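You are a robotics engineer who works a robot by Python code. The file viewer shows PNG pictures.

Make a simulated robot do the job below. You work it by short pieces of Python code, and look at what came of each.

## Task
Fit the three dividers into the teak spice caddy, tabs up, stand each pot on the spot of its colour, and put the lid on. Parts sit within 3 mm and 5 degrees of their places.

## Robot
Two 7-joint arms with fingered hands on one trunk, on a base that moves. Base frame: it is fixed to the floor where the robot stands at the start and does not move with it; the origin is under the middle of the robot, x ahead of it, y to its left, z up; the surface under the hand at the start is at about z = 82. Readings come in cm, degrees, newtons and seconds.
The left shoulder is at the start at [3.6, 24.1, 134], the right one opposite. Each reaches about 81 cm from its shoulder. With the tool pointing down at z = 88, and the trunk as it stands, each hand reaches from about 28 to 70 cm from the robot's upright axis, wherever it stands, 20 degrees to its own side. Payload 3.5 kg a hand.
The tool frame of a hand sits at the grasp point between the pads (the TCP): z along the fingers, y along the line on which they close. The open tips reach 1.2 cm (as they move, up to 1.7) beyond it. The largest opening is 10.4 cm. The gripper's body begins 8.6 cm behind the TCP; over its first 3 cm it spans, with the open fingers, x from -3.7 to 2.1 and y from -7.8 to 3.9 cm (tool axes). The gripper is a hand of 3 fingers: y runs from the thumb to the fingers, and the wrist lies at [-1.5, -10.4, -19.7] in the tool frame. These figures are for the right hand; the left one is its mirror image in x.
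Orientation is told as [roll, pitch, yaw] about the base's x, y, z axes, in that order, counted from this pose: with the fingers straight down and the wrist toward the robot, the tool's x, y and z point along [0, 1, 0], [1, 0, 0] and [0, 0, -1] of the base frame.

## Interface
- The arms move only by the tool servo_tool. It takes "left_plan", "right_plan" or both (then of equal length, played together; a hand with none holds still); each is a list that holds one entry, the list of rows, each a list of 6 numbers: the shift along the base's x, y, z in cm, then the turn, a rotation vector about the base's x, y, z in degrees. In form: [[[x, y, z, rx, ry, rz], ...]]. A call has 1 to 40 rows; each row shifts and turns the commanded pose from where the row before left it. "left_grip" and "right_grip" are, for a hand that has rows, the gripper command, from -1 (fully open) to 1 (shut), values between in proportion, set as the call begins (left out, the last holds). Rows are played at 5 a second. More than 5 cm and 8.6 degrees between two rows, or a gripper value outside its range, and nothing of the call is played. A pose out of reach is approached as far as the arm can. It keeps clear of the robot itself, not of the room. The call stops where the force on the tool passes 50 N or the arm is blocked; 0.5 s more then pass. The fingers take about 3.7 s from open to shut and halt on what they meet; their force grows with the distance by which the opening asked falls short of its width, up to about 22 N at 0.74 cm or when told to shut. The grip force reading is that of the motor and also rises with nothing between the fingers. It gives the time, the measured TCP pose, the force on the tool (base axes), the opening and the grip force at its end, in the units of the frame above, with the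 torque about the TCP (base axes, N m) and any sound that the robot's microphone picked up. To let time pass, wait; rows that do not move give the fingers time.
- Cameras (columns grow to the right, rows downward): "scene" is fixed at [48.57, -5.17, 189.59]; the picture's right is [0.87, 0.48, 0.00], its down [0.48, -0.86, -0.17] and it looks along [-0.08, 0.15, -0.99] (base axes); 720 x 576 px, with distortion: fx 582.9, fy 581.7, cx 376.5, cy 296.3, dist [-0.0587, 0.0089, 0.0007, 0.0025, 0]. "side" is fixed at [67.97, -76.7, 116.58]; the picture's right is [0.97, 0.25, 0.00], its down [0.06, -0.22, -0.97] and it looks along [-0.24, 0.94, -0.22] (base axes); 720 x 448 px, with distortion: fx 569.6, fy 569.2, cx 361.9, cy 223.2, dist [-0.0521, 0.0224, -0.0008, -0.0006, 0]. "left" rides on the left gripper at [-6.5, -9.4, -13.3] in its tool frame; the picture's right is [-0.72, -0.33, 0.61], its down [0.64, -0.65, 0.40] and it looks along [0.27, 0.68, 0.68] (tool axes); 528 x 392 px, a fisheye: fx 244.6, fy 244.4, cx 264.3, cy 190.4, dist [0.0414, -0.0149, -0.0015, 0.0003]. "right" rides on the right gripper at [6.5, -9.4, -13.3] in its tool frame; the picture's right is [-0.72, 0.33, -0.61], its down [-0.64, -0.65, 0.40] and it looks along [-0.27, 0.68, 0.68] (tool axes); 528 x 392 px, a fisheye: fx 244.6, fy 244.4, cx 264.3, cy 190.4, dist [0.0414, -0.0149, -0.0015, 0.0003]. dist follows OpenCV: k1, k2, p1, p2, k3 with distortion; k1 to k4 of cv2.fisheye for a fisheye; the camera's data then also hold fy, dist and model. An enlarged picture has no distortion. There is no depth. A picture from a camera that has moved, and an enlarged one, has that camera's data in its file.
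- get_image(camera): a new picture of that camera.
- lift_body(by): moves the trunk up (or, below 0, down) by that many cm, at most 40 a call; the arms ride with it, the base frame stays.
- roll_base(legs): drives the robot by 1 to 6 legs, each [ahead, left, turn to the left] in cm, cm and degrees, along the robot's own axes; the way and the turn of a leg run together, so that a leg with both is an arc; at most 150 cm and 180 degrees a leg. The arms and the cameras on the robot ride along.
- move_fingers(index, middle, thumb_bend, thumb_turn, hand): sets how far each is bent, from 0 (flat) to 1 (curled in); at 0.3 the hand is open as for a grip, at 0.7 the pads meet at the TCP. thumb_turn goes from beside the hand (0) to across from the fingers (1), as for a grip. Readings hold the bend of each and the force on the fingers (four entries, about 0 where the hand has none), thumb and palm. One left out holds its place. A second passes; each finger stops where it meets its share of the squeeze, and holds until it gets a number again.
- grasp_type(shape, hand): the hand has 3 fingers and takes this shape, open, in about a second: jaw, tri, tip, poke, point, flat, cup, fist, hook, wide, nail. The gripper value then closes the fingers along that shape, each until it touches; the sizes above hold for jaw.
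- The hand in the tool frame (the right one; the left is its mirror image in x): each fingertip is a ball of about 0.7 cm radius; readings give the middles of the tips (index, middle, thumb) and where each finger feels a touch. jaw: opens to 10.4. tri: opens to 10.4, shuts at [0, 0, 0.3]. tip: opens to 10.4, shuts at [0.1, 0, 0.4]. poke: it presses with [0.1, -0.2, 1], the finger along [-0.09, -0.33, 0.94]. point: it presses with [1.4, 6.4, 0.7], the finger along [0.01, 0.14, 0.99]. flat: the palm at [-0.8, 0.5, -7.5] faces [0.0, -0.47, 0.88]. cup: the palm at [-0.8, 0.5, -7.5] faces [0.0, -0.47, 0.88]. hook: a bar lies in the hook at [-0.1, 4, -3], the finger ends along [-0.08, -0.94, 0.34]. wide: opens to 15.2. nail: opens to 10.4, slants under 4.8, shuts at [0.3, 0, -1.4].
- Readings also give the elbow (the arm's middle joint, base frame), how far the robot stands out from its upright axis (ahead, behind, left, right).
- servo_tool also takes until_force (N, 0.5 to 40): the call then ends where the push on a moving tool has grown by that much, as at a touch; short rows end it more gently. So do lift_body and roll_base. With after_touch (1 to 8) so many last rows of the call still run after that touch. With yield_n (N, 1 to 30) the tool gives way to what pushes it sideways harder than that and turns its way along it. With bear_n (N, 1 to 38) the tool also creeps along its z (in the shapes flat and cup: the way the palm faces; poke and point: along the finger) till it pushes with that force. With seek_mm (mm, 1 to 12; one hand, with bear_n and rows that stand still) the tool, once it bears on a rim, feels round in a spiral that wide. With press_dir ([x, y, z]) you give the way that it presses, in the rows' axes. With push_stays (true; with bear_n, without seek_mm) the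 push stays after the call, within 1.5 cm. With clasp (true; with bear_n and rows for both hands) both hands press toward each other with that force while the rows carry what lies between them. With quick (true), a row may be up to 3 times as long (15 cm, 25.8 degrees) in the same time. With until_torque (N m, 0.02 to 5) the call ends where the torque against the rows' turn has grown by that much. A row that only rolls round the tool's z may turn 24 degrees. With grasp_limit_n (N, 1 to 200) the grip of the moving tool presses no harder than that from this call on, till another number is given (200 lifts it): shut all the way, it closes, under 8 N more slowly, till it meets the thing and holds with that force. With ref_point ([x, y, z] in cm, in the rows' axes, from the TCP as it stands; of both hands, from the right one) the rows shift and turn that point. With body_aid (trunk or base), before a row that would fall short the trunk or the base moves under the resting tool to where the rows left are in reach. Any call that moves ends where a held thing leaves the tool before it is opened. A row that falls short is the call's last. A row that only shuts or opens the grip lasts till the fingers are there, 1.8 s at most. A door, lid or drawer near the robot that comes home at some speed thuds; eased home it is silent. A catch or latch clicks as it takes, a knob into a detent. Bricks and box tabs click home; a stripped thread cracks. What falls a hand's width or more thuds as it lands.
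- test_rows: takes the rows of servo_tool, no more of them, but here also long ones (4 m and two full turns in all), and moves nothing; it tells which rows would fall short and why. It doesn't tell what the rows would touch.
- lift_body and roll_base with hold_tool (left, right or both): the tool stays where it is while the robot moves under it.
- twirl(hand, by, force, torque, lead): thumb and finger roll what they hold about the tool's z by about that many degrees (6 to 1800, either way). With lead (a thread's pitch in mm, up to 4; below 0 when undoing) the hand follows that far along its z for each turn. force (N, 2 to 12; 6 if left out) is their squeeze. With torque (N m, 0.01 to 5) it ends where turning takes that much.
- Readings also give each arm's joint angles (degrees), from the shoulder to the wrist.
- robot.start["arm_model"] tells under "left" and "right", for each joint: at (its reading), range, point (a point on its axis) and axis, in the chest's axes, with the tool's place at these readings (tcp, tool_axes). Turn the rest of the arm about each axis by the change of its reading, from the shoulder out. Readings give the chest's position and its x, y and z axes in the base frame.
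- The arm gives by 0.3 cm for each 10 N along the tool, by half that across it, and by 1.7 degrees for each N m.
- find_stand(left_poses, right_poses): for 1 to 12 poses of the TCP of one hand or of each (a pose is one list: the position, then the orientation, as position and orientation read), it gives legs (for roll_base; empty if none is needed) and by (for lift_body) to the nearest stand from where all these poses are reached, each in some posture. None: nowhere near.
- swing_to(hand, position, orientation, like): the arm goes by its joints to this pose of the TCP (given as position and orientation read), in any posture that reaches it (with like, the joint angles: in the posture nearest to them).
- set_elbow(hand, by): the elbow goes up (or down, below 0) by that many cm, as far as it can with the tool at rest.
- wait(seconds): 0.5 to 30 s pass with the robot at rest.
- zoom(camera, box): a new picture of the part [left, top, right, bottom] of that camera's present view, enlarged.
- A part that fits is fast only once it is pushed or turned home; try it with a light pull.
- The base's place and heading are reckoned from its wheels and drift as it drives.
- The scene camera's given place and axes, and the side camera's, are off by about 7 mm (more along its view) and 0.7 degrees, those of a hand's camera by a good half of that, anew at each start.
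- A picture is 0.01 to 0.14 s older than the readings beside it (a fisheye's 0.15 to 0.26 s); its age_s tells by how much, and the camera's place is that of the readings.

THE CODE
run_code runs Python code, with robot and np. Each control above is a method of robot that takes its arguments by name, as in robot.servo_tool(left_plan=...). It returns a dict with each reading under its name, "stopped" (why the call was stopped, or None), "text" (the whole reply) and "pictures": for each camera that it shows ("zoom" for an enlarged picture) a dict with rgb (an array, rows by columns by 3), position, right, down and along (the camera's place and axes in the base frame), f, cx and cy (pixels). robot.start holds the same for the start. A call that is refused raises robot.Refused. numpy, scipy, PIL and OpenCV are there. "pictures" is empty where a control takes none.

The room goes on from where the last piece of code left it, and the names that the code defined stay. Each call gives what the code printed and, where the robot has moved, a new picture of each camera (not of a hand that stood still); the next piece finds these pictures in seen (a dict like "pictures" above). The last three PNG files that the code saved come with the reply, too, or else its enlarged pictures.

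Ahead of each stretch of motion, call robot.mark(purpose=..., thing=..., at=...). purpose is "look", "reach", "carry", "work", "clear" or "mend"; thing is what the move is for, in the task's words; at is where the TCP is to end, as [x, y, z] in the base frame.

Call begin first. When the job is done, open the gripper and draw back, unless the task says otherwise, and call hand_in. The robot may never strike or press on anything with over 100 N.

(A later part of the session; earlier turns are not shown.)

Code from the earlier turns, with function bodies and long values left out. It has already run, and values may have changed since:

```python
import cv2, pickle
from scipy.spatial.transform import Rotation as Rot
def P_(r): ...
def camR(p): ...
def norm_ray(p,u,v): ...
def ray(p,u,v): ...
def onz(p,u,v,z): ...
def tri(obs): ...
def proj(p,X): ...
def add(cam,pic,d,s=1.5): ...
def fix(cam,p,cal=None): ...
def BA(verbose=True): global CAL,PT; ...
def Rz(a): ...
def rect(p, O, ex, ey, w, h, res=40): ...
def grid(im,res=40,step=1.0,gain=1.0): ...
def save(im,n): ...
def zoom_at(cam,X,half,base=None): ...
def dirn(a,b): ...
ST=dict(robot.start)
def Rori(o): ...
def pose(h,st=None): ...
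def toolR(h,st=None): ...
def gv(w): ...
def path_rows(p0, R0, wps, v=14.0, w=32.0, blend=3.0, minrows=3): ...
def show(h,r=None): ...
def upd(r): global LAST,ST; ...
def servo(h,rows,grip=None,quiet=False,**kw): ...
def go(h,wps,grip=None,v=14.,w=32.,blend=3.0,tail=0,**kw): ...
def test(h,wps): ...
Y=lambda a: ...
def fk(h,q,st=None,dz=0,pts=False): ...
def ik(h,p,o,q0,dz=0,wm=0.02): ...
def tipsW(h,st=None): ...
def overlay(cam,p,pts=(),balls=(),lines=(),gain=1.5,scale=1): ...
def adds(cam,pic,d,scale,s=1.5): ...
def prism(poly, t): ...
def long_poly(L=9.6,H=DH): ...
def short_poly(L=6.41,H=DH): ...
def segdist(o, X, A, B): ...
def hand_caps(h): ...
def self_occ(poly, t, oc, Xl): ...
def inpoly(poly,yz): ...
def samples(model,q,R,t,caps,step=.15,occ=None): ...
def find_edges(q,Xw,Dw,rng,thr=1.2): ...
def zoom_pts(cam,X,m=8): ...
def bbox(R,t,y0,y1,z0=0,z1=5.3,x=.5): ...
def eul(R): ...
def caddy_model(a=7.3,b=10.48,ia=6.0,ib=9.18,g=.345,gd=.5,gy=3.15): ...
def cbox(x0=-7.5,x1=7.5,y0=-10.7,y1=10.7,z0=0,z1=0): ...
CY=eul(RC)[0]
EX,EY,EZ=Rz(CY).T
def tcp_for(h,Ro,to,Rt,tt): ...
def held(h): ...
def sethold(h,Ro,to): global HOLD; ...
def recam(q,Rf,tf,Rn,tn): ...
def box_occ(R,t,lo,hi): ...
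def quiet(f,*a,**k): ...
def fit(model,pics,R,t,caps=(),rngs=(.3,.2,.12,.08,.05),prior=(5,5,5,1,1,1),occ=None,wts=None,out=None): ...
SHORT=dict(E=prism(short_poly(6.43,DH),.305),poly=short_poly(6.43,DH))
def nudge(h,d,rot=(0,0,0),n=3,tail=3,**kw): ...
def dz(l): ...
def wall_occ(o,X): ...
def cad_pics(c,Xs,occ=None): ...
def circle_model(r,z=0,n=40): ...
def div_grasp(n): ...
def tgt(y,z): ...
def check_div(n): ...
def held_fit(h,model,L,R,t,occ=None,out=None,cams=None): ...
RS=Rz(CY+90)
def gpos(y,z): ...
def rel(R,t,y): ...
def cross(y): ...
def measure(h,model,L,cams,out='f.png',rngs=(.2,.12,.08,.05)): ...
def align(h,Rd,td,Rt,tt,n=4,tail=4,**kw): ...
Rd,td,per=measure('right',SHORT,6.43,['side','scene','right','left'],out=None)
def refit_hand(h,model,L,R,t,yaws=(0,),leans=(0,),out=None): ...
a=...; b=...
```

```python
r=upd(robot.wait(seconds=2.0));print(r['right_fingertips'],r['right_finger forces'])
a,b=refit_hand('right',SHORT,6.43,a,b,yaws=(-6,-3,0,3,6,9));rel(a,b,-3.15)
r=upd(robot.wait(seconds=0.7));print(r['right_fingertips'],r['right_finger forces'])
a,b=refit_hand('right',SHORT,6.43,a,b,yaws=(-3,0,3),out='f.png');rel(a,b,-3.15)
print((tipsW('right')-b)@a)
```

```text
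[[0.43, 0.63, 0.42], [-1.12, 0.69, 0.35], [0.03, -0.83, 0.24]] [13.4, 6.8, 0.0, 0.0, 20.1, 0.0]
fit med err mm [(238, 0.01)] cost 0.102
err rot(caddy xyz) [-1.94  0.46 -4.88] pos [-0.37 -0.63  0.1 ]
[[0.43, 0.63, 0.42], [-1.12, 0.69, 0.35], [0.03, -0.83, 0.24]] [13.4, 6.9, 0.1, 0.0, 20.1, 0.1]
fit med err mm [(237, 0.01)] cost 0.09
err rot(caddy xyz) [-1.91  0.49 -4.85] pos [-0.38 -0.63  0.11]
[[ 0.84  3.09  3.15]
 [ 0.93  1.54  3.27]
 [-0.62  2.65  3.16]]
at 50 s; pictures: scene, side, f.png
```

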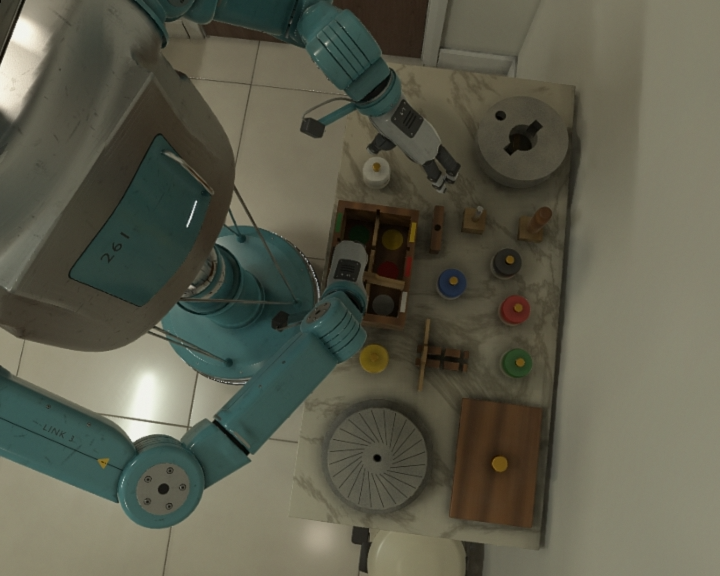

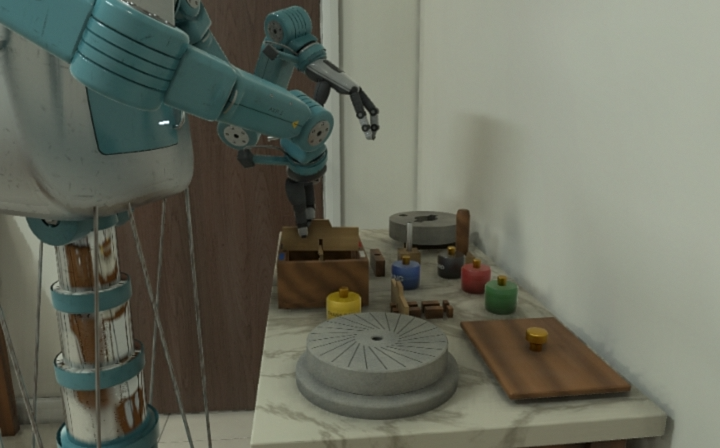

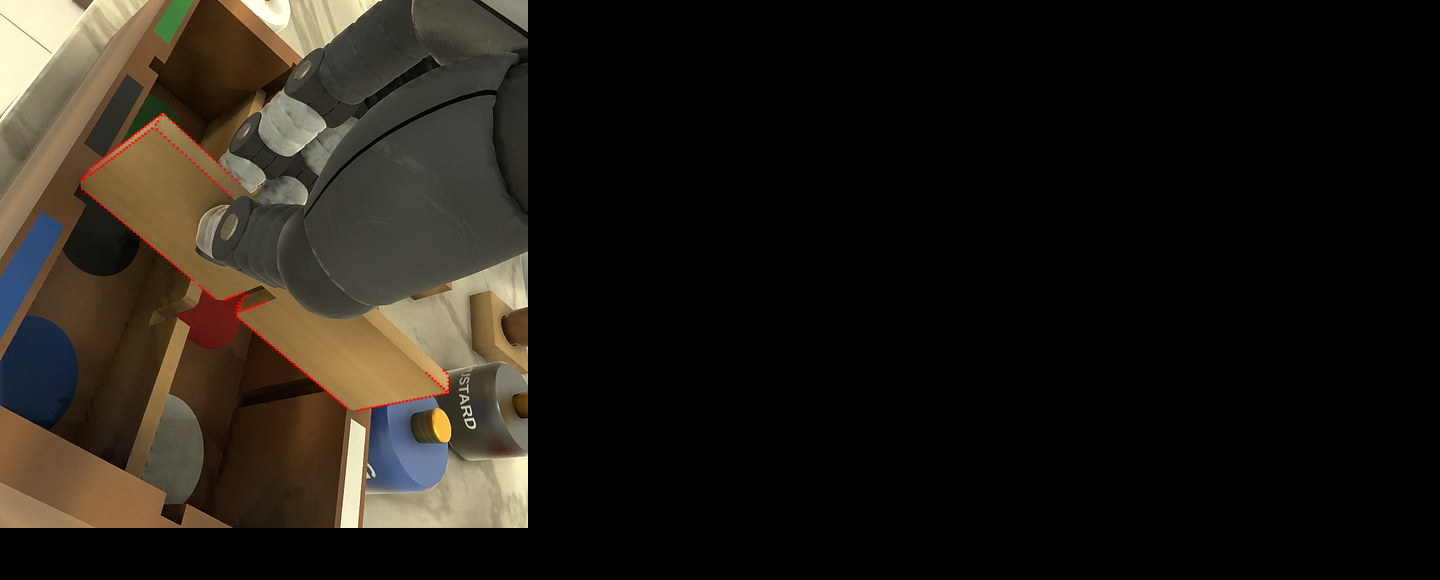

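```python
robot.mark(purpose='mend',thing='first short divider',at=[34.7,11.6,93.6])
Rd,td,per=measure('right',SHORT,6.43,['side','scene','right','left'],out=None);cross(-3.15)
r=align('right',Rd,td,RS,gpos(-3.15,.2),n=5)
Rd,td,per=measure('right',SHORT,6.43,['side','scene','right','left'],out=None);cross(-3.15)
save(np.hstack([cv2.resize(per['right'][0]['rgb'],(579,579)),per['scene'][1]['rgb']]),'a.png')
```

```text
in hand fit med err mm [(188, 0.01), (127, 0.01)] cost 0.087
right caddy seen [20.36  0.02  0.04] [-0.08 -0.39  0.06] fit med err mm [(244, 0.03), (379, 0.03)] cost 0.069
side caddy seen [20.45  0.09 -0.01] [-0.01  0.    0.01] fit med err mm [(470, 0.04)] cost 0.101
scene caddy seen [20.45  0.    0.  ] [-0.02  0.03  0.  ] fit med err mm [(439, 0.03), (230, 0.04)] cost 0.226
left caddy seen [20.43  0.18 -0.01] [0.01 0.06 0.09] fit med err mm [(589, 0.05), (384, 0.05)] cost 0.188
fit med err mm [(188, 0.07), (126, 0.11), (326, 0.03), (9, 0.28), (154, 0.28), (97, 0.09), (44, 0.11)] cost 0.421
err rot(caddy xyz) [-1.59  0.47 -4.85] pos [-0.16 -0.29  0.06]
['side', 'scene'] err rot(caddy xyz) [-1.77  0.51 -4.76] pos [-0.16 -0.33  0.06]
['right'] err rot(caddy xyz) [-1.94  0.45 -4.76] pos [-0.16 -0.3   0.06]
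['left', 'right'] err rot(caddy xyz) [-1.88  0.41 -4.78] pos [-0.17 -0.3   0.07]
right t 52.1 stop None | pos [34.82, 11.33, 93.61] ori [-1.8, -6.6, 112.2] F [-0.4, -0.6, 0.3] T [0.0, 0.0, 0.0] gap 0.25 gf 22.0
   tips [[0.43, 0.63, 0.42], [-1.12, 0.69, 0.35], [0.03, -0.83, 0.24]] ff [13.5, 6.9, 0.0, 0.0, 20.1, 0.1] q [64.4, 7.4, -93.9, 76.7, 99.4, -45.4, -57.6] elbow [30.29, -24.88, 119.53]
    right_mean force [-0.09, 0.06, -0.23]
    right_touch [[0.48, 0.17, 0.25], [-1.09, 0.17, 0.32], [0.0, -0.4, 0.25]]
    right joints allow a turn about the tool's z of [20.0, -60.0]
in hand fit med err mm [(189, 0.01), (132, 0.01)] cost 0.078
right caddy seen [20.33 -0.    0.06] [-0.03 -0.52  0.16] fit med err mm [(228, 0.03), (391, 0.02)] cost 0.067
side caddy seen [20.45  0.09 -0.01] [-0.01  0.    0.01] fit med err mm [(479, 0.04)] cost 0.087
scene caddy seen [20.45  0.    0.  ] [-0.02  0.03  0.  ] fit med err mm [(440, 0.03), (222, 0.04)] cost 0.199
left caddy seen [20.43  0.15 -0.04] [0.01 0.06 0.09] fit med err mm [(573, 0.05), (371, 0.05)] cost 0.179
fit med err mm [(188, 0.07), (133, 0.14), (330, 0.06), (9, 0.25), (152, 0.18), (91, 0.08), (60, 0.08)] cost 0.372
err rot(caddy xyz) [-0.01  0.32  0.45] pos [ 0.02 -0.02  0.13]
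['side', 'scene'] err rot(caddy xyz) [-0.13  0.33  0.54] pos [ 0.03 -0.05  0.13]
['right'] err rot(caddy xyz) [-0.35  0.26  0.55] pos [ 0.04 -0.01  0.13]
['left', 'right'] err rot(caddy xyz) [-0.23  0.25  0.54] pos [ 0.02 -0.02  0.15]
at 52 s; pictures: scene, right, side, a.png
```

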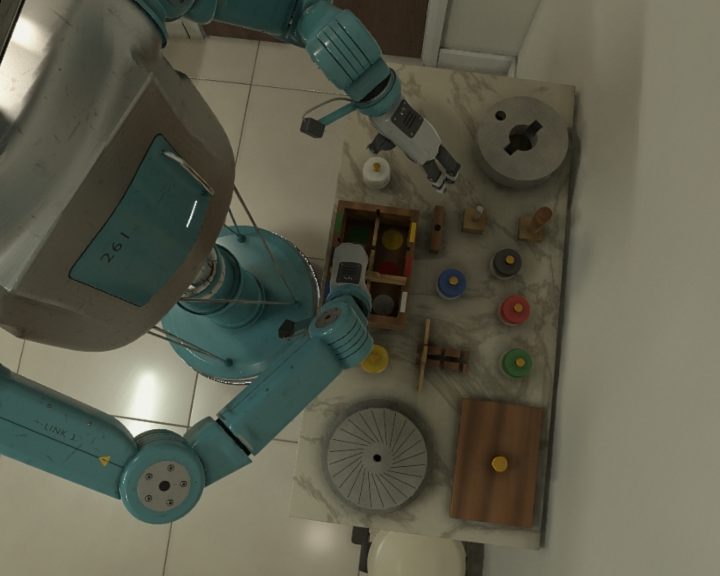

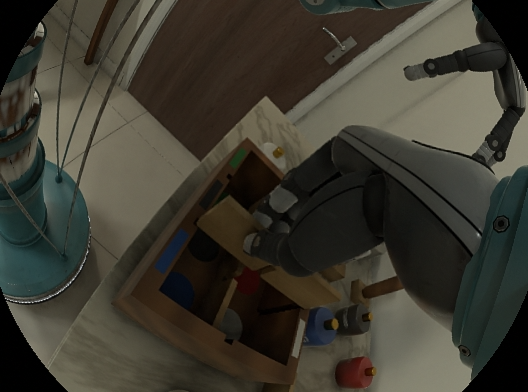

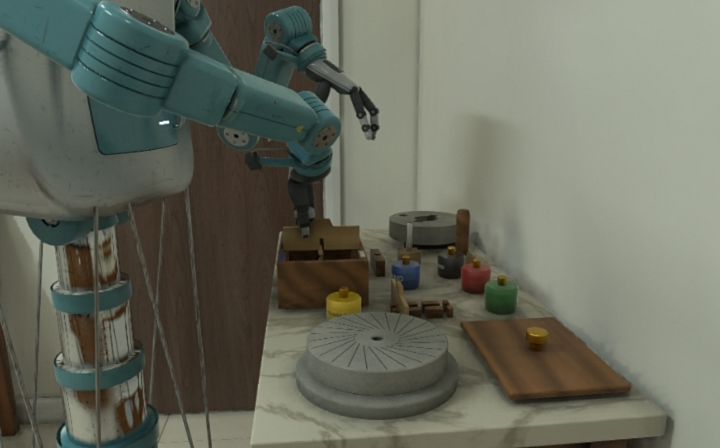

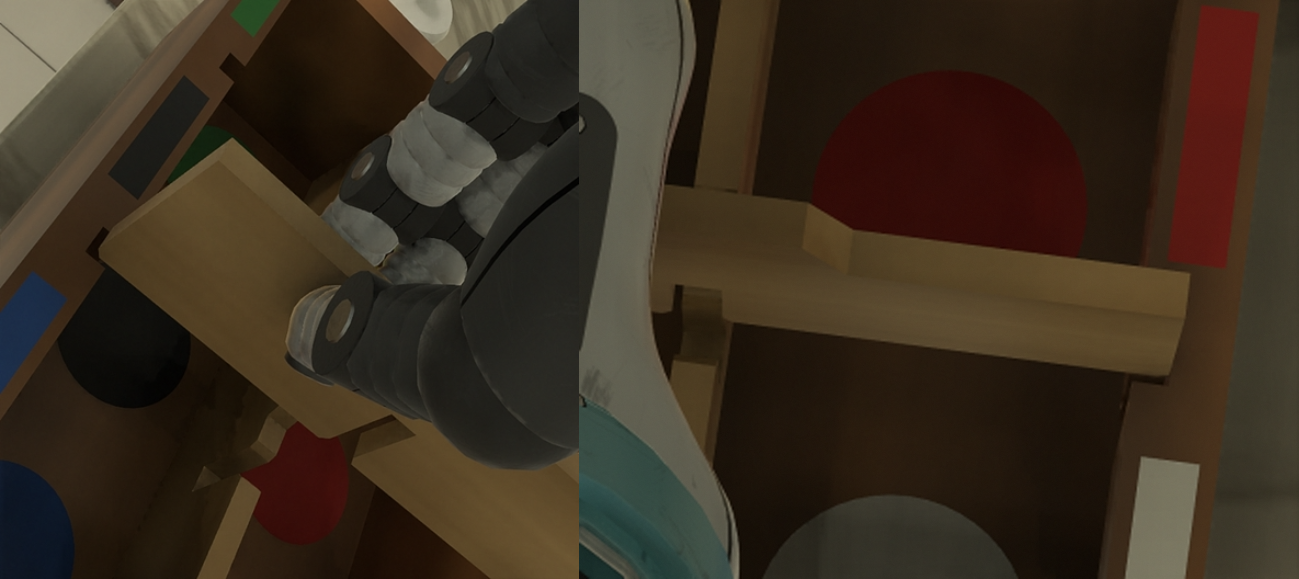

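```python
robot.mark(purpose='carry',thing='first short divider',at=[34.8,11.4,86.9])
def ends(Rd,td,y,L=6.3):
    return np.array([(td+Rd@[0,s*L,0]-gpos(y,0))@Rz(CY) for s in(1,-1)])
r=align('right',Rd,td,RS,gpos(-3.15,.04),n=2,tail=3)
Rd,td,per=measure('right',SHORT,6.43,['side','scene','right','left'],out=None);cross(-3.15);E=ends(Rd,td,-3.15);print(np.round(E,3).tolist())
INS=dz([-.08]*4+[-.15,-.22]+[-.3]*18+[-.2,-.15]+[-.1]*7)
if np.abs(E[:,1]).max()<.045:
    r=servo('right',INS,until_force=3)
```

```text
right t 53.6 stop None | pos [34.76, 11.42, 93.42] ori [-2.2, -6.7, 111.9] F [0.4, 0.4, 0.0] T [0.02, -0.01, 0.0] gap 0.26 gf 21.9
   tips [[0.77, 0.49, 0.37], [-1.17, 0.87, 0.4], [-0.34, -0.86, 0.2]] ff [8.8, 8.4, 0.0, 0.0, 17.1, 0.1] q [65.0, 7.5, -95.3, 77.3, 99.6, -43.7, -56.9] elbow [30.31, -25.18, 119.85]
    right_mean force [-0.23, -0.21, -0.1]
    right_touch [[0.69, 0.08, 0.35], [-1.31, 0.4, 0.31], [-0.29, -0.41, 0.21]]
    right joints allow a turn about the tool's z of [10.0, -60.0]
in hand fit med err mm [(51, 0.21), (34, 0.12)] cost 0.756
right caddy seen [20.32 -0.06  0.07] [ 0.04 -0.31  0.05] fit med err mm [(226, 0.02), (391, 0.02)] cost 0.064
side caddy seen [20.45  0.09 -0.01] [-0.01  0.    0.01] fit med err mm [(483, 0.04)] cost 0.106
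scene caddy seen [20.45  0.    0.  ] [-0.02  0.03  0.  ] fit med err mm [(436, 0.03), (218, 0.05)] cost 0.212
left caddy seen [20.42  0.09 -0.08] [0.01 0.07 0.09] fit med err mm [(561, 0.06), (362, 0.05)] cost 0.254
fit med err mm [(49, 0.23), (33, 0.13), (45, 0.31), (3, 0.24), (34, 0.24), (20, 0.22), (18, 0.25)] cost 0.872
err rot(caddy xyz) [ 1.98 -3.75 -3.63] pos [ 0.04  0.38 -0.37]
['side', 'scene'] err rot(caddy xyz) [ 2.24 -3.48 -3.21] pos [ 0.09  0.37 -0.36]
['right'] err rot(caddy xyz) [ 1.8  -4.47 -4.09] pos [ 0.07  0.44 -0.42]
['left', 'right'] err rot(caddy xyz) [ 2.2  -3.67 -3.7 ] pos [ 0.03  0.39 -0.35]
[[-6.23, 0.79, -0.771], [6.318, -0.021, 0.039]]
at 54 s; pictures: scene, side, 432_zoom.png, 434_zoom.png, 436_zoom.png
```

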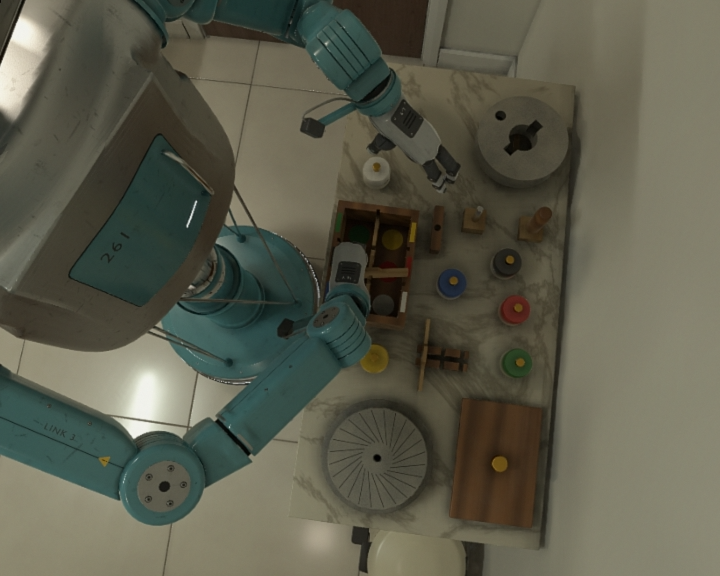

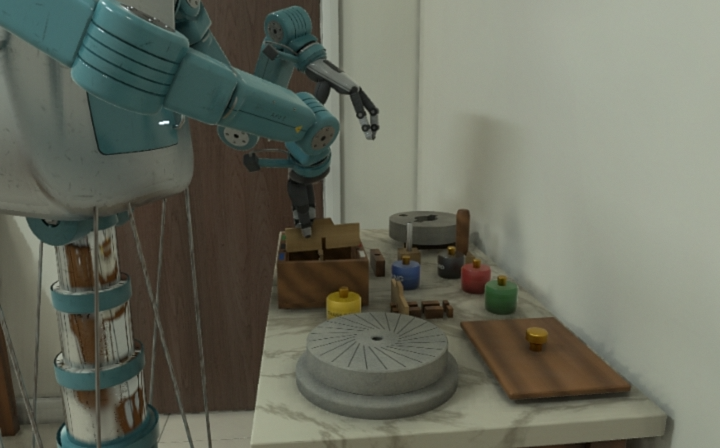

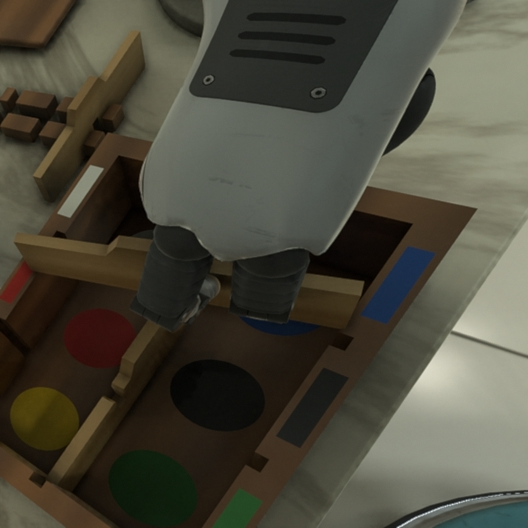

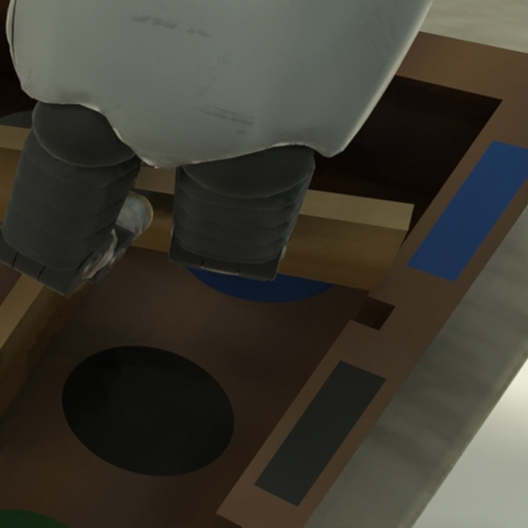

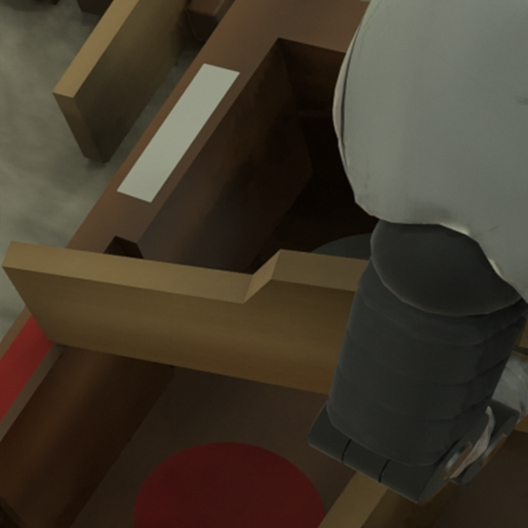

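```python
p=pose('right')[0];piv=p-[0,0,.3];D=Rot.from_rotvec(-2*EY,degrees=True).as_matrix()
a,b=refit_hand('right',SHORT,6.43,D@RS,piv+D@(gpos(-3.15,.05)+[0.3,-.2,0]-piv),yaws=(8,11,14,17),leans=(-4,0,4),out='f.png');rel(a,b,-3.15)
print((tipsW('right')-b)@a)
Rd,td,per=measure('right',SHORT,6.43,['side','scene','right','left'],out=None);cross(-3.15);E=ends(Rd,td,-3.15);print(np.round(E,3).tolist())
save(per['side'][0]['rgb'],'a.png')
print(LAST['text'])
```

```text
fit med err mm [(137, 0.01)] cost 0.097
err rot(caddy xyz) [ 0.58 -0.39 13.  ] pos [0.19 0.41 0.1 ]
[[ 0.91  3.65  3.09]
 [ 0.88  1.68  3.16]
 [-0.65  2.85  3.15]]
in hand fit med err mm [(136, 0.01), (36, 0.01)] cost 0.064
right caddy seen [20.32 -0.03  0.06] [ 0.04 -0.31  0.05] fit med err mm [(245, 0.03), (434, 0.02)] cost 0.054
side caddy seen [20.45  0.09 -0.01] [-0.01  0.    0.01] fit med err mm [(504, 0.04)] cost 0.09
scene caddy seen [20.45  0.    0.  ] [-0.02  0.03  0.  ] fit med err mm [(430, 0.03), (230, 0.05)] cost 0.23
left caddy seen [20.43  0.13 -0.04] [0.01 0.06 0.09] fit med err mm [(558, 0.06), (375, 0.05)] cost 0.183
fit med err mm [(135, 0.14), (37, 0.06), (284, 0.18), (3, 0.31), (25, 0.29), (52, 0.1), (93, 0.07)] cost 0.563
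err rot(caddy xyz) [ 0.49  0.1  13.81] pos [0.19 0.72 0.04]
['side', 'scene'] err rot(caddy xyz) [-1.23 -0.66 12.02] pos [ 0.3   0.85 -0.  ]
['right'] err rot(caddy xyz) [ 0.46 -0.27 13.19] pos [0.27 0.73 0.02]
['left', 'right'] err rot(caddy xyz) [ 0.67  0.45 13.74] pos [0.17 0.72 0.03]
[[-5.932, -0.788, 0.048], [6.304, 2.22, 0.04]]
time_s: 53.6
left_position: [36.54, 26.8, 108.66]
left_orientation: [0.1, 0.0, 0.0]
left_wrist_force: [-0.2, -0.2, 0.8]
left_mean force: [-0.35, 0.16, 0.12]
left_wrist_torque: [0.03, 0.02, 0.02]
left_finger_gap: 10.39
left_finger_force: 0.0
left_shape: jaw
left_bend: [0.3, 0.3, 0.3, 0.97]
left_finger forces: [0.1, 0.1, 0.0, 0.0, 0.0, 0.0]
left_fingertips: [[-0.66, 5.83, 0.28], [1.12, 5.89, 0.36], [-0.04, -5.92, 0.24]]
left_joint angles: [9.8, 34.1, -3.4, 143.9, 28.4, -105.8, 30.1]
left_elbow: [9.75, 40.54, 109.65]
right_position: [34.76, 11.42, 93.42]
right_orientation: [-2.2, -6.7, 111.9]
right_wrist_force: [0.4, 0.4, 0.0]
right_mean force: [-0.23, -0.21, -0.1]
right_wrist_torque: [0.02, -0.01, 0.0]
right_finger_gap: 0.26
right_finger_force: 21.9
right_shape: jaw
right_bend: [0.7, 0.69, 0.68, 1.0]
right_finger forces: [8.8, 8.4, 0.0, 0.0, 17.1, 0.1]
right_fingertips: [[0.77, 0.49, 0.37], [-1.17, 0.87, 0.4], [-0.34, -0.86, 0.2]]
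right_touch: [[0.69, 0.08, 0.35], [-1.31, 0.4, 0.31], [-0.29, -0.41, 0.21]]
right_joint angles: [65.0, 7.5, -95.3, 77.3, 99.6, -43.7, -56.9]
right_elbow: [30.31, -25.18, 119.85]
right joints allow a turn about the tool's z of: [10.0, -60.0]
trunk travel left (down, up): [-43.5, 31.9]
robot x, y, heading: [-0.08, 0.04, -0.2]
stands out: [45.8, 24.0, 48.0, 31.4]
chest position: [1.69, 0.14, 134.14]
chest axes: [[0.999, 0.0, -0.0451], [0.0, 1.0, 0.0], [0.0451, 0.0, 0.999]]
at 54 s; pictures: f.png, a.png
```

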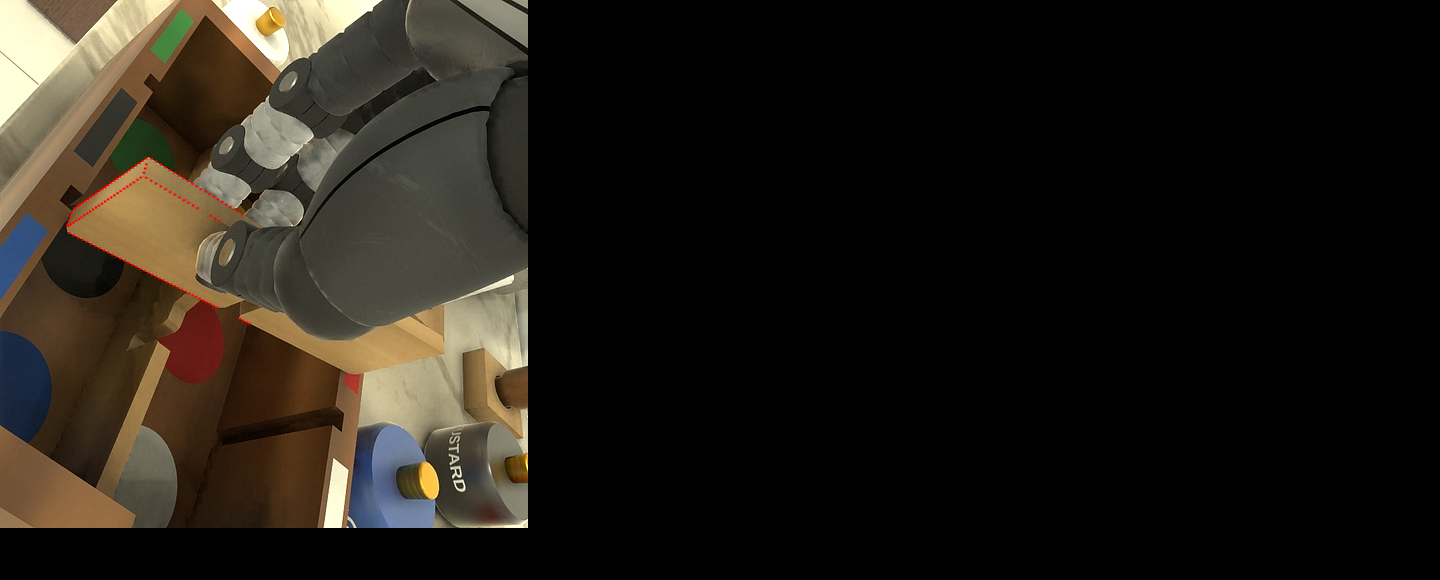

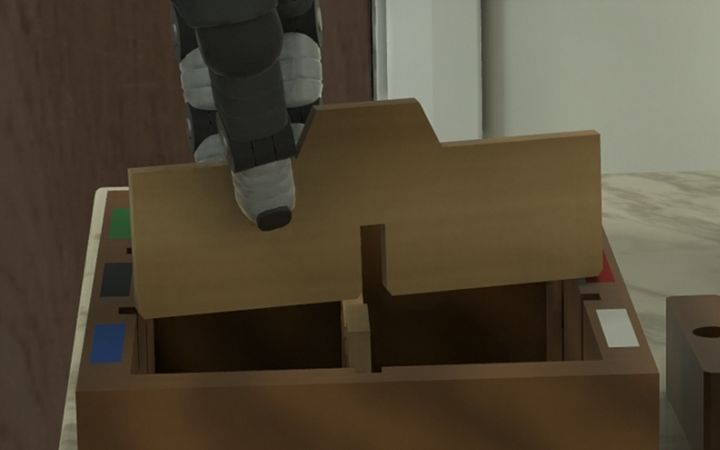

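```python
robot.mark(purpose='mend',thing='first short divider',at=[34.8,11.4,93.7])
r=servo('right',dz([.1,.1,.1,0,0,0,0,0]),grasp_limit_n=8)
a,b=refit_hand('right',SHORT,6.43,*held('right'),yaws=(-15,-12,-9,-6,-3,0,3),out='f.png');rel(a,b,-3.15)
print((tipsW('right')-b)@a)
```

```text
right t 55.3 stop None | pos [34.75, 11.36, 93.83] ori [-2.3, -6.7, 111.8] F [0.4, -0.4, -0.1] T [-0.02, 0.01, 0.03] gap 0.27 gf 8.0
   tips [[0.66, 0.62, 0.36], [-1.21, 0.73, 0.33], [-0.08, -1.05, 0.33]] ff [5.1, 2.1, 0.1, 0.0, 6.9, 0.1] q [65.3, 7.7, -95.2, 77.9, 99.5, -43.8, -56.3] elbow [30.73, -25.48, 119.73]
    right_mean force [0.06, 0.08, 0.03]
    right_touch [[0.59, 0.11, 0.42], [-1.23, 0.22, 0.36], [-0.16, -0.4, 0.3]]
    right joints allow a turn about the tool's z of [10.0, -60.0]
fit med err mm [(212, 0.01)] cost 0.096
err rot(caddy xyz) [ 1.91 -0.53  2.19] pos [ 0.06 -0.11  0.34]
[[ 0.87  3.51  3.27]
 [ 0.94  1.64  3.37]
 [-0.81  2.8   3.18]]
at 55 s; pictures: scene, right, side, f.png
```

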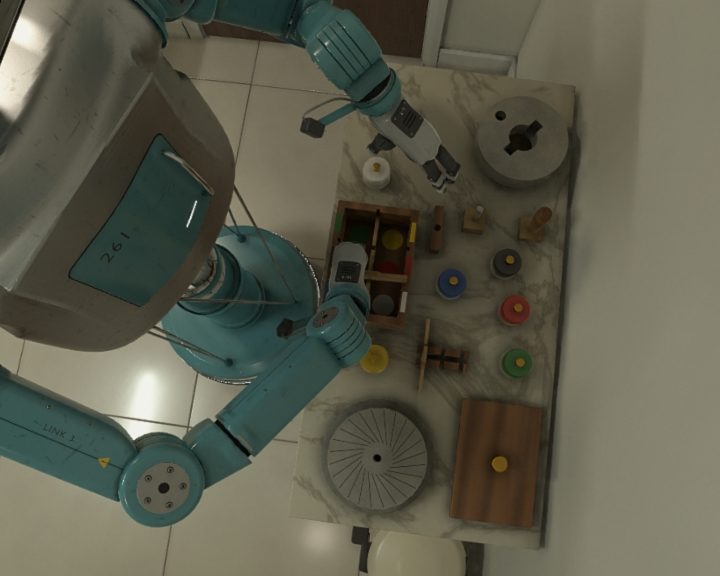

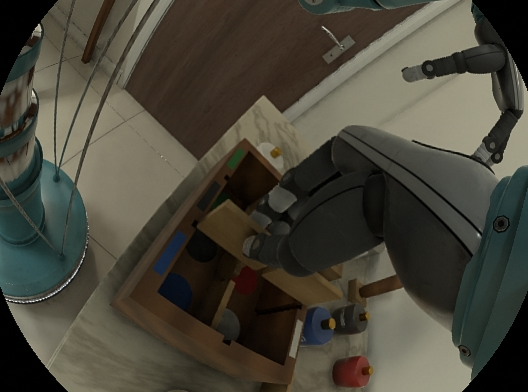

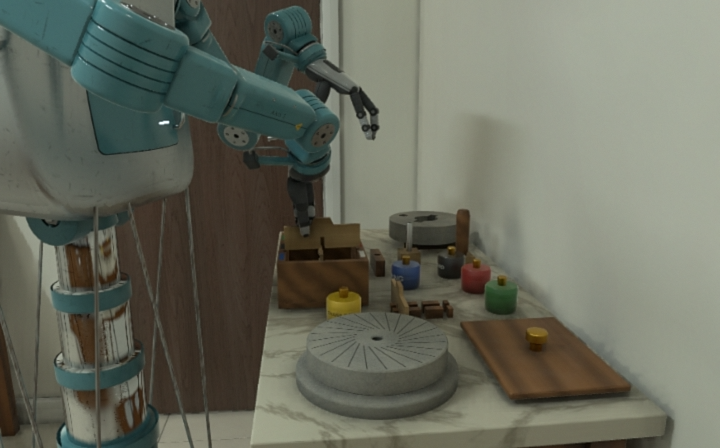

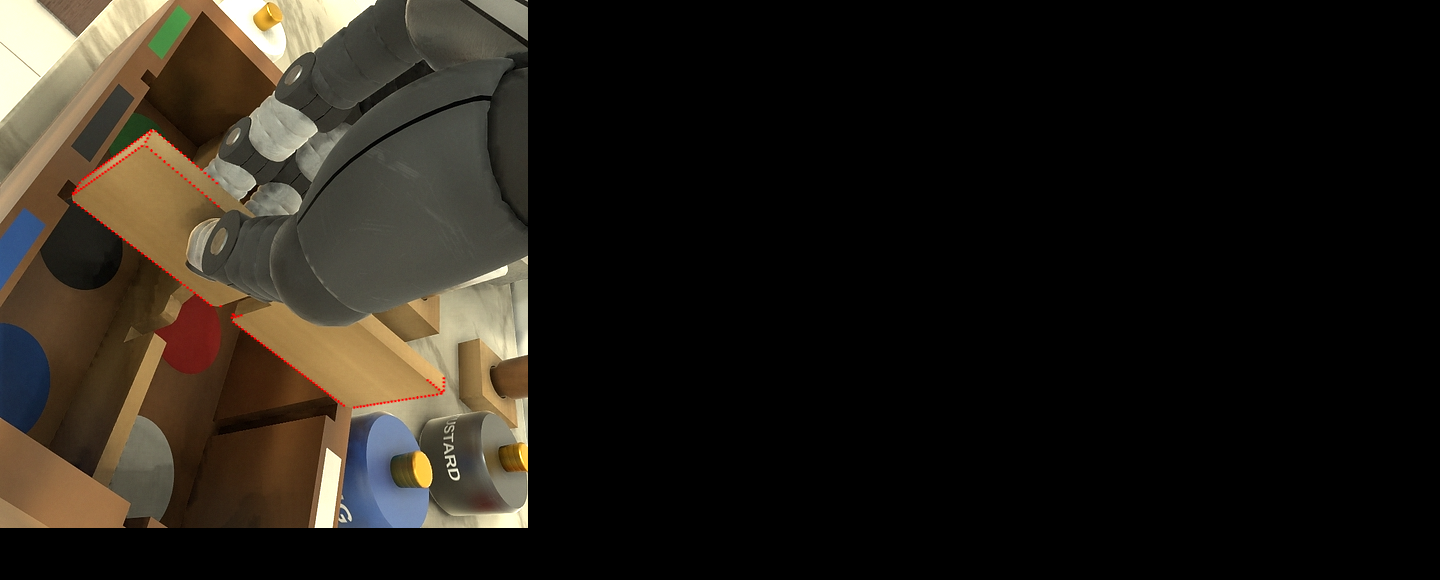

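```python
def meas(y,verbose=False):
    global Rd,td,per
    (Rd,td,per),s=quiet(measure,'right',SHORT,6.43,['side','scene','right','left'],out=None)
    L=s.strip().split('\n');print(s if verbose else L[0]+'\n'+L[-1]);cross(y);E=ends(Rd,td,y);print(np.round(E,3).tolist())
    save(np.hstack([cv2.resize(per['right'][0]['rgb'],(579,579)),per['scene'][1]['rgb']]),'a.png')
    return E
E=meas(-3.15)
r=align('right',Rd,td,RS,gpos(-3.15,.17),n=4)
E=meas(-3.15)
```

```text
in hand fit med err mm [(171, 0.01), (107, 0.01)] cost 0.044
fit med err mm [(171, 0.08), (106, 0.13), (337, 0.08), (18, 0.13), (162, 0.25), (27, 0.09), (73, 0.06)] cost 0.464
err rot(caddy xyz) [ 2.44 -0.42  2.25] pos [0.18 0.21 0.34]
['side', 'scene'] err rot(caddy xyz) [ 2.11 -0.44  2.19] pos [0.19 0.17 0.35]
['right'] err rot(caddy xyz) [ 1.95 -0.54  2.32] pos [0.19 0.2  0.35]
['left', 'right'] err rot(caddy xyz) [ 2.08 -0.52  2.32] pos [0.19 0.2  0.36]
[[-6.112, -0.039, 0.291], [6.478, 0.453, 0.394]]
right t 57.0 stop None | pos [34.57, 11.35, 93.62] ori [-1.6, -4.4, 109.3] F [-0.5, -0.1, 1.0] T [0.02, 0.0, 0.02] gap 0.08 gf 7.8
   tips [[0.72, 0.67, 0.4], [-1.21, 0.73, 0.33], [-0.05, -1.03, 0.26]] ff [4.4, 1.8, 0.0, 0.0, 6.3, 0.0] q [66.9, 7.1, -97.3, 79.2, 95.9, -42.7, -49.1] elbow [30.65, -25.1, 120.73]
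    right_mean force [-0.23, 0.07, -0.28]
    right_touch [[0.69, 0.21, 0.4], [-1.17, 0.12, 0.29], [0.0, -0.39, 0.31]]
    right joints allow a turn about the tool's z of [10.0, -60.0]
in hand fit med err mm [(174, 0.01), (111, 0.01)] cost 0.059
fit med err mm [(174, 0.05), (110, 0.03), (283, 0.07), (2, 0.21), (62, 0.18), (80, 0.05), (12, 0.12)] cost 0.363
err rot(caddy xyz) [ 0.27 -0.01 -0.96] pos [-0.01 -0.04  0.11]
['side', 'scene'] err rot(caddy xyz) [ 0.84 -0.12 -1.21] pos [-0.02 -0.1   0.13]
['right'] err rot(caddy xyz) [ 0.13 -0.03 -0.96] pos [-0.01 -0.05  0.13]
['left', 'right'] err rot(caddy xyz) [-0.05  0.48 -0.36] pos [-0.03 -0.04  0.12]
[[-6.312, 0.062, 0.113], [6.286, -0.15, 0.115]]
at 57 s; pictures: scene, side, a.png
```

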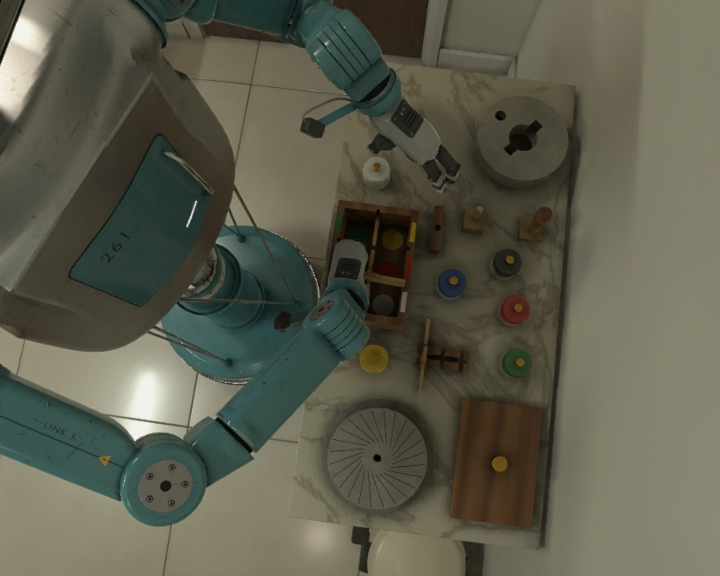

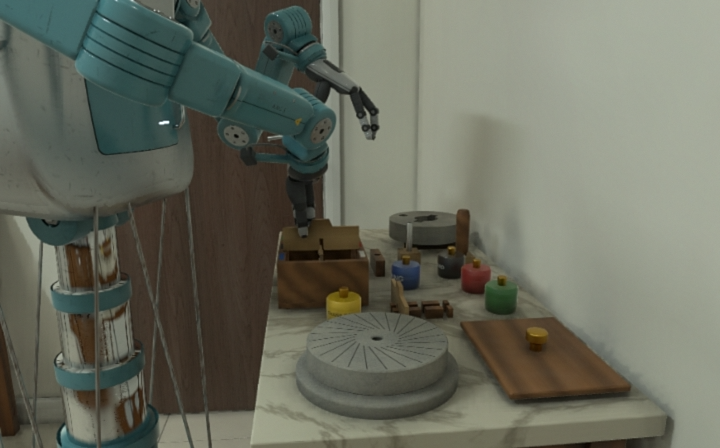

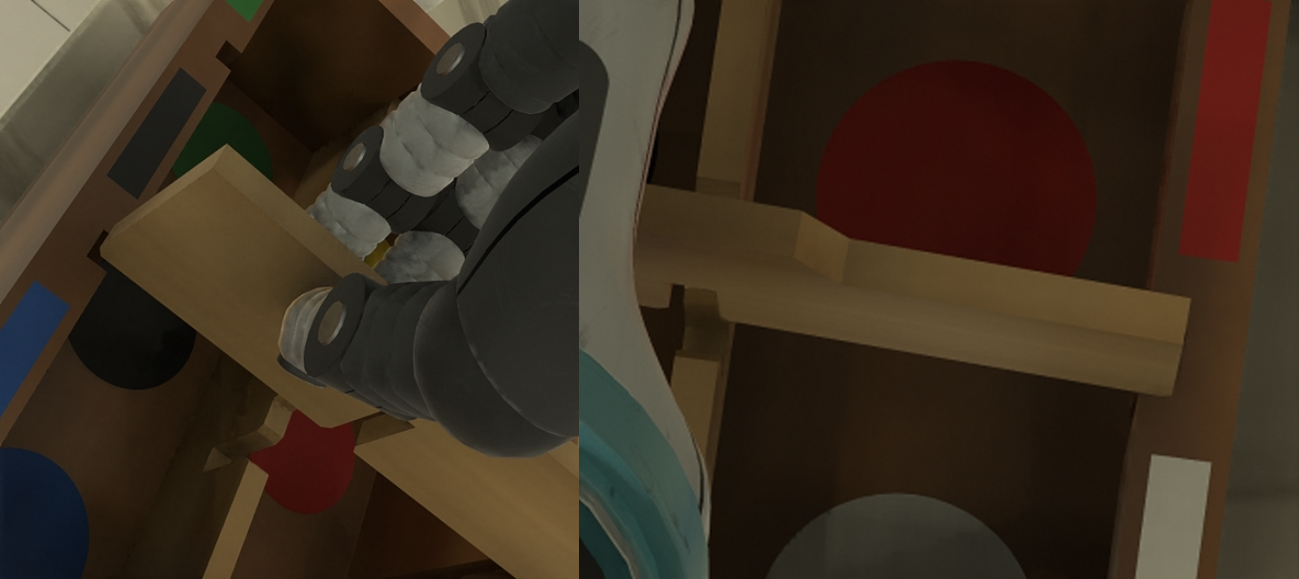

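```python
for i in range(3):
    r=upd(robot.wait(seconds=0.5));print(r['right_fingertips'],r['right_finger forces'],r['right_finger_gap'])
    (a,b),s=quiet(refit_hand,'right',SHORT,6.43,*held('right'),yaws=(-3,0,3));rel(a,b,-3.15)
E=meas(-3.15)
```

```text
[[0.72, 0.67, 0.4], [-1.21, 0.73, 0.33], [-0.05, -1.03, 0.26]] [4.5, 1.7, 0.1, 0.0, 6.2, 0.0] 0.07
err rot(caddy xyz) [ 1.33 -0.56 -3.09] pos [-0.14 -0.29 -0.01]
[[0.72, 0.67, 0.4], [-1.21, 0.73, 0.33], [-0.05, -1.03, 0.26]] [4.5, 1.7, 0.0, 0.1, 6.1, 0.0] 0.07
err rot(caddy xyz) [ 1.33 -0.56 -3.09] pos [-0.14 -0.29 -0.  ]
[[0.72, 0.67, 0.4], [-1.21, 0.73, 0.33], [-0.05, -1.03, 0.26]] [4.6, 1.7, 0.0, 0.0, 6.1, 0.0] 0.07
err rot(caddy xyz) [ 1.33 -0.58 -3.11] pos [-0.13 -0.29 -0.01]
in hand fit med err mm [(170, 0.01), (113, 0.02)] cost 0.057
fit med err mm [(169, 0.07), (114, 0.11), (336, 0.07), (14, 0.31), (157, 0.25), (88, 0.12), (57, 0.11)] cost 0.445
err rot(caddy xyz) [ 1.76 -0.54 -3.04] pos [-0.03 -0.05  0.12]
['side', 'scene'] err rot(caddy xyz) [ 1.55 -0.52 -2.97] pos [-0.02 -0.09  0.12]
['right'] err rot(caddy xyz) [ 1.42 -0.61 -2.99] pos [-0.03 -0.05  0.12]
['left', 'right'] err rot(caddy xyz) [ 1.47 -0.6  -2.98] pos [-0.04 -0.06  0.13]
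[[-6.324, 0.282, 0.064], [6.257, -0.389, 0.173]]
at 59 s; pictures: scene, side, a.png
```

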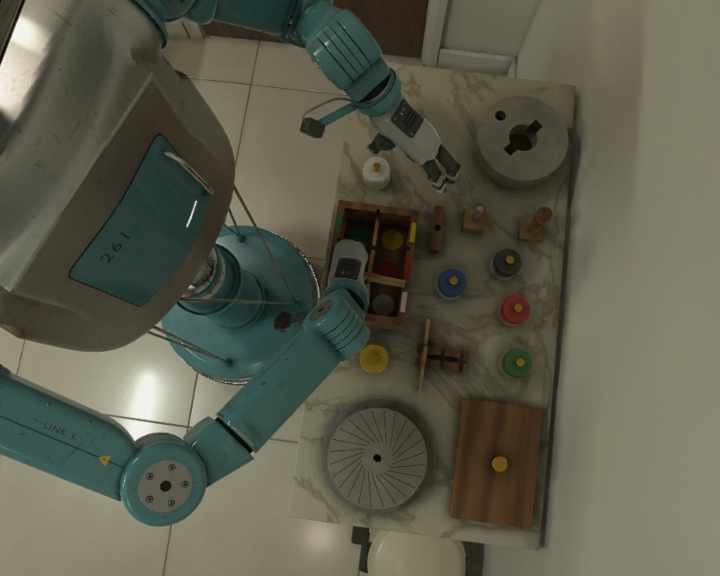

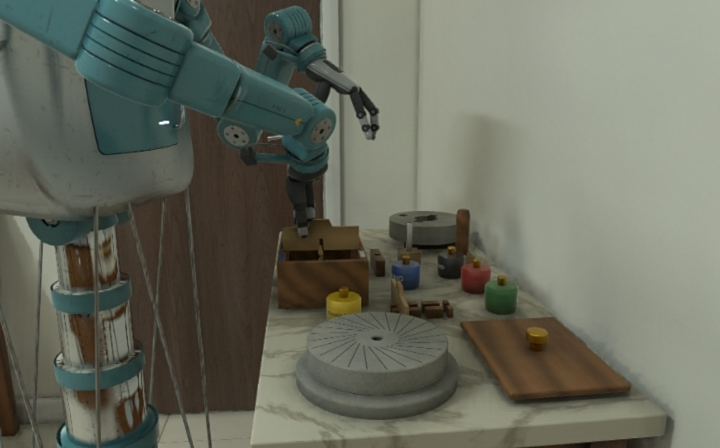

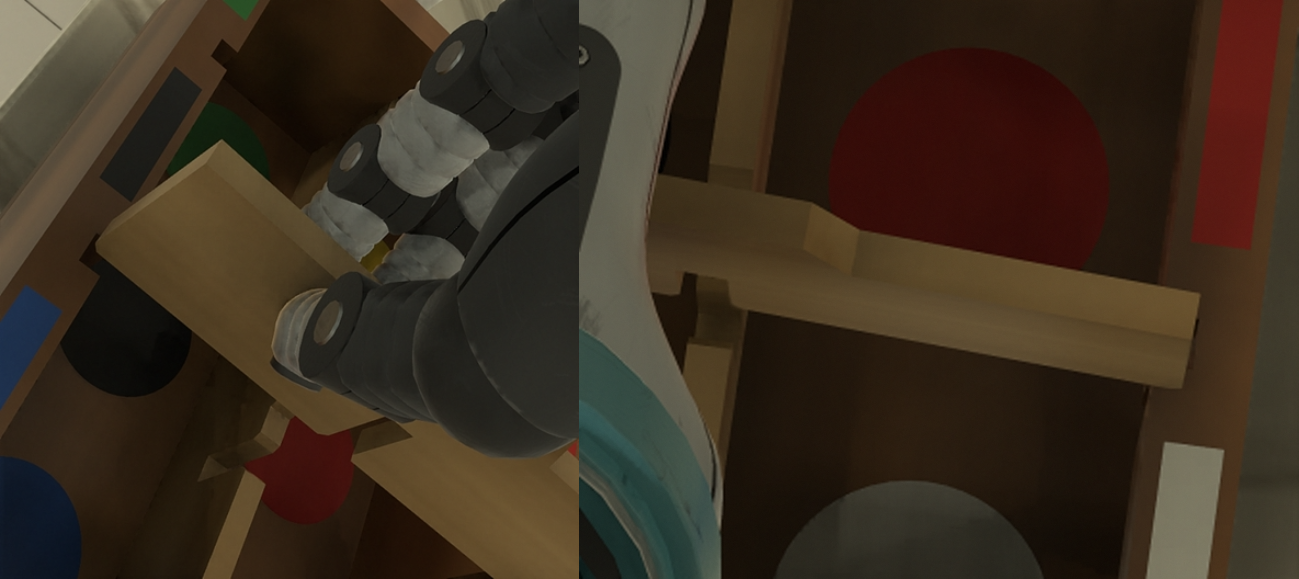

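```python
r=align('right',Rd,td,RS,gpos(-3.15,.16),n=4,tail=0)
r=upd(robot.wait(seconds=0.5));print(r['right_fingertips'],r['right_finger forces'],r['right_finger_gap'])
(a,b),s=quiet(refit_hand,'right',SHORT,6.43,*held('right'),yaws=(-3,0,3))
E=meas(-3.15)
if np.abs(E[:,1]).max()<.045:
    robot.mark(purpose='carry',thing='first short divider',at=[34.8,11.4,86.9])
    r=servo('right',INS,until_force=3)
```

```text
right t 59.7 stop None | pos [34.57, 11.44, 93.74] ori [-1.3, -2.8, 112.5] F [0.0, -0.2, -0.4] T [0.0, 0.03, -0.01] gap 0.07 gf 7.5
   tips [[0.72, 0.67, 0.4], [-1.21, 0.73, 0.33], [-0.05, -1.03, 0.26]] ff [4.5, 1.9, 0.1, 0.1, 6.1, 0.1] q [67.4, 5.3, -97.0, 77.0, 97.4, -46.0, -52.4] elbow [30.97, -24.24, 120.76]
    right_touch [[0.63, 0.19, 0.36], [-1.16, 0.11, 0.26], [-0.06, -0.4, 0.28]]
    right joints allow a turn about the tool's z of [20.0, -60.0]
[[0.72, 0.67, 0.4], [-1.21, 0.73, 0.33], [-0.05, -1.03, 0.26]] [4.5, 1.8, 0.0, 0.0, 6.3, 0.0] 0.07
in hand fit med err mm [(173, 0.01), (116, 0.02)] cost 0.063
fit med err mm [(172, 0.06), (115, 0.15), (333, 0.07), (7, 0.28), (150, 0.22), (57, 0.17), (57, 0.11)] cost 0.441
err rot(caddy xyz) [ 0.26 -0.26  0.13] pos [-0.06  0.06  0.22]
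['side', 'scene'] err rot(caddy xyz) [ 0.02 -0.24  0.26] pos [-0.05  0.02  0.22]
['right'] err rot(caddy xyz) [-0.12 -0.34  0.22] pos [-0.05  0.06  0.23]
['left', 'right'] err rot(caddy xyz) [-0.07 -0.34  0.21] pos [-0.07  0.05  0.24]
[[-6.359, 0.045, 0.191], [6.241, 0.074, 0.248]]
at 60 s; pictures: scene, right, side, a.png
```

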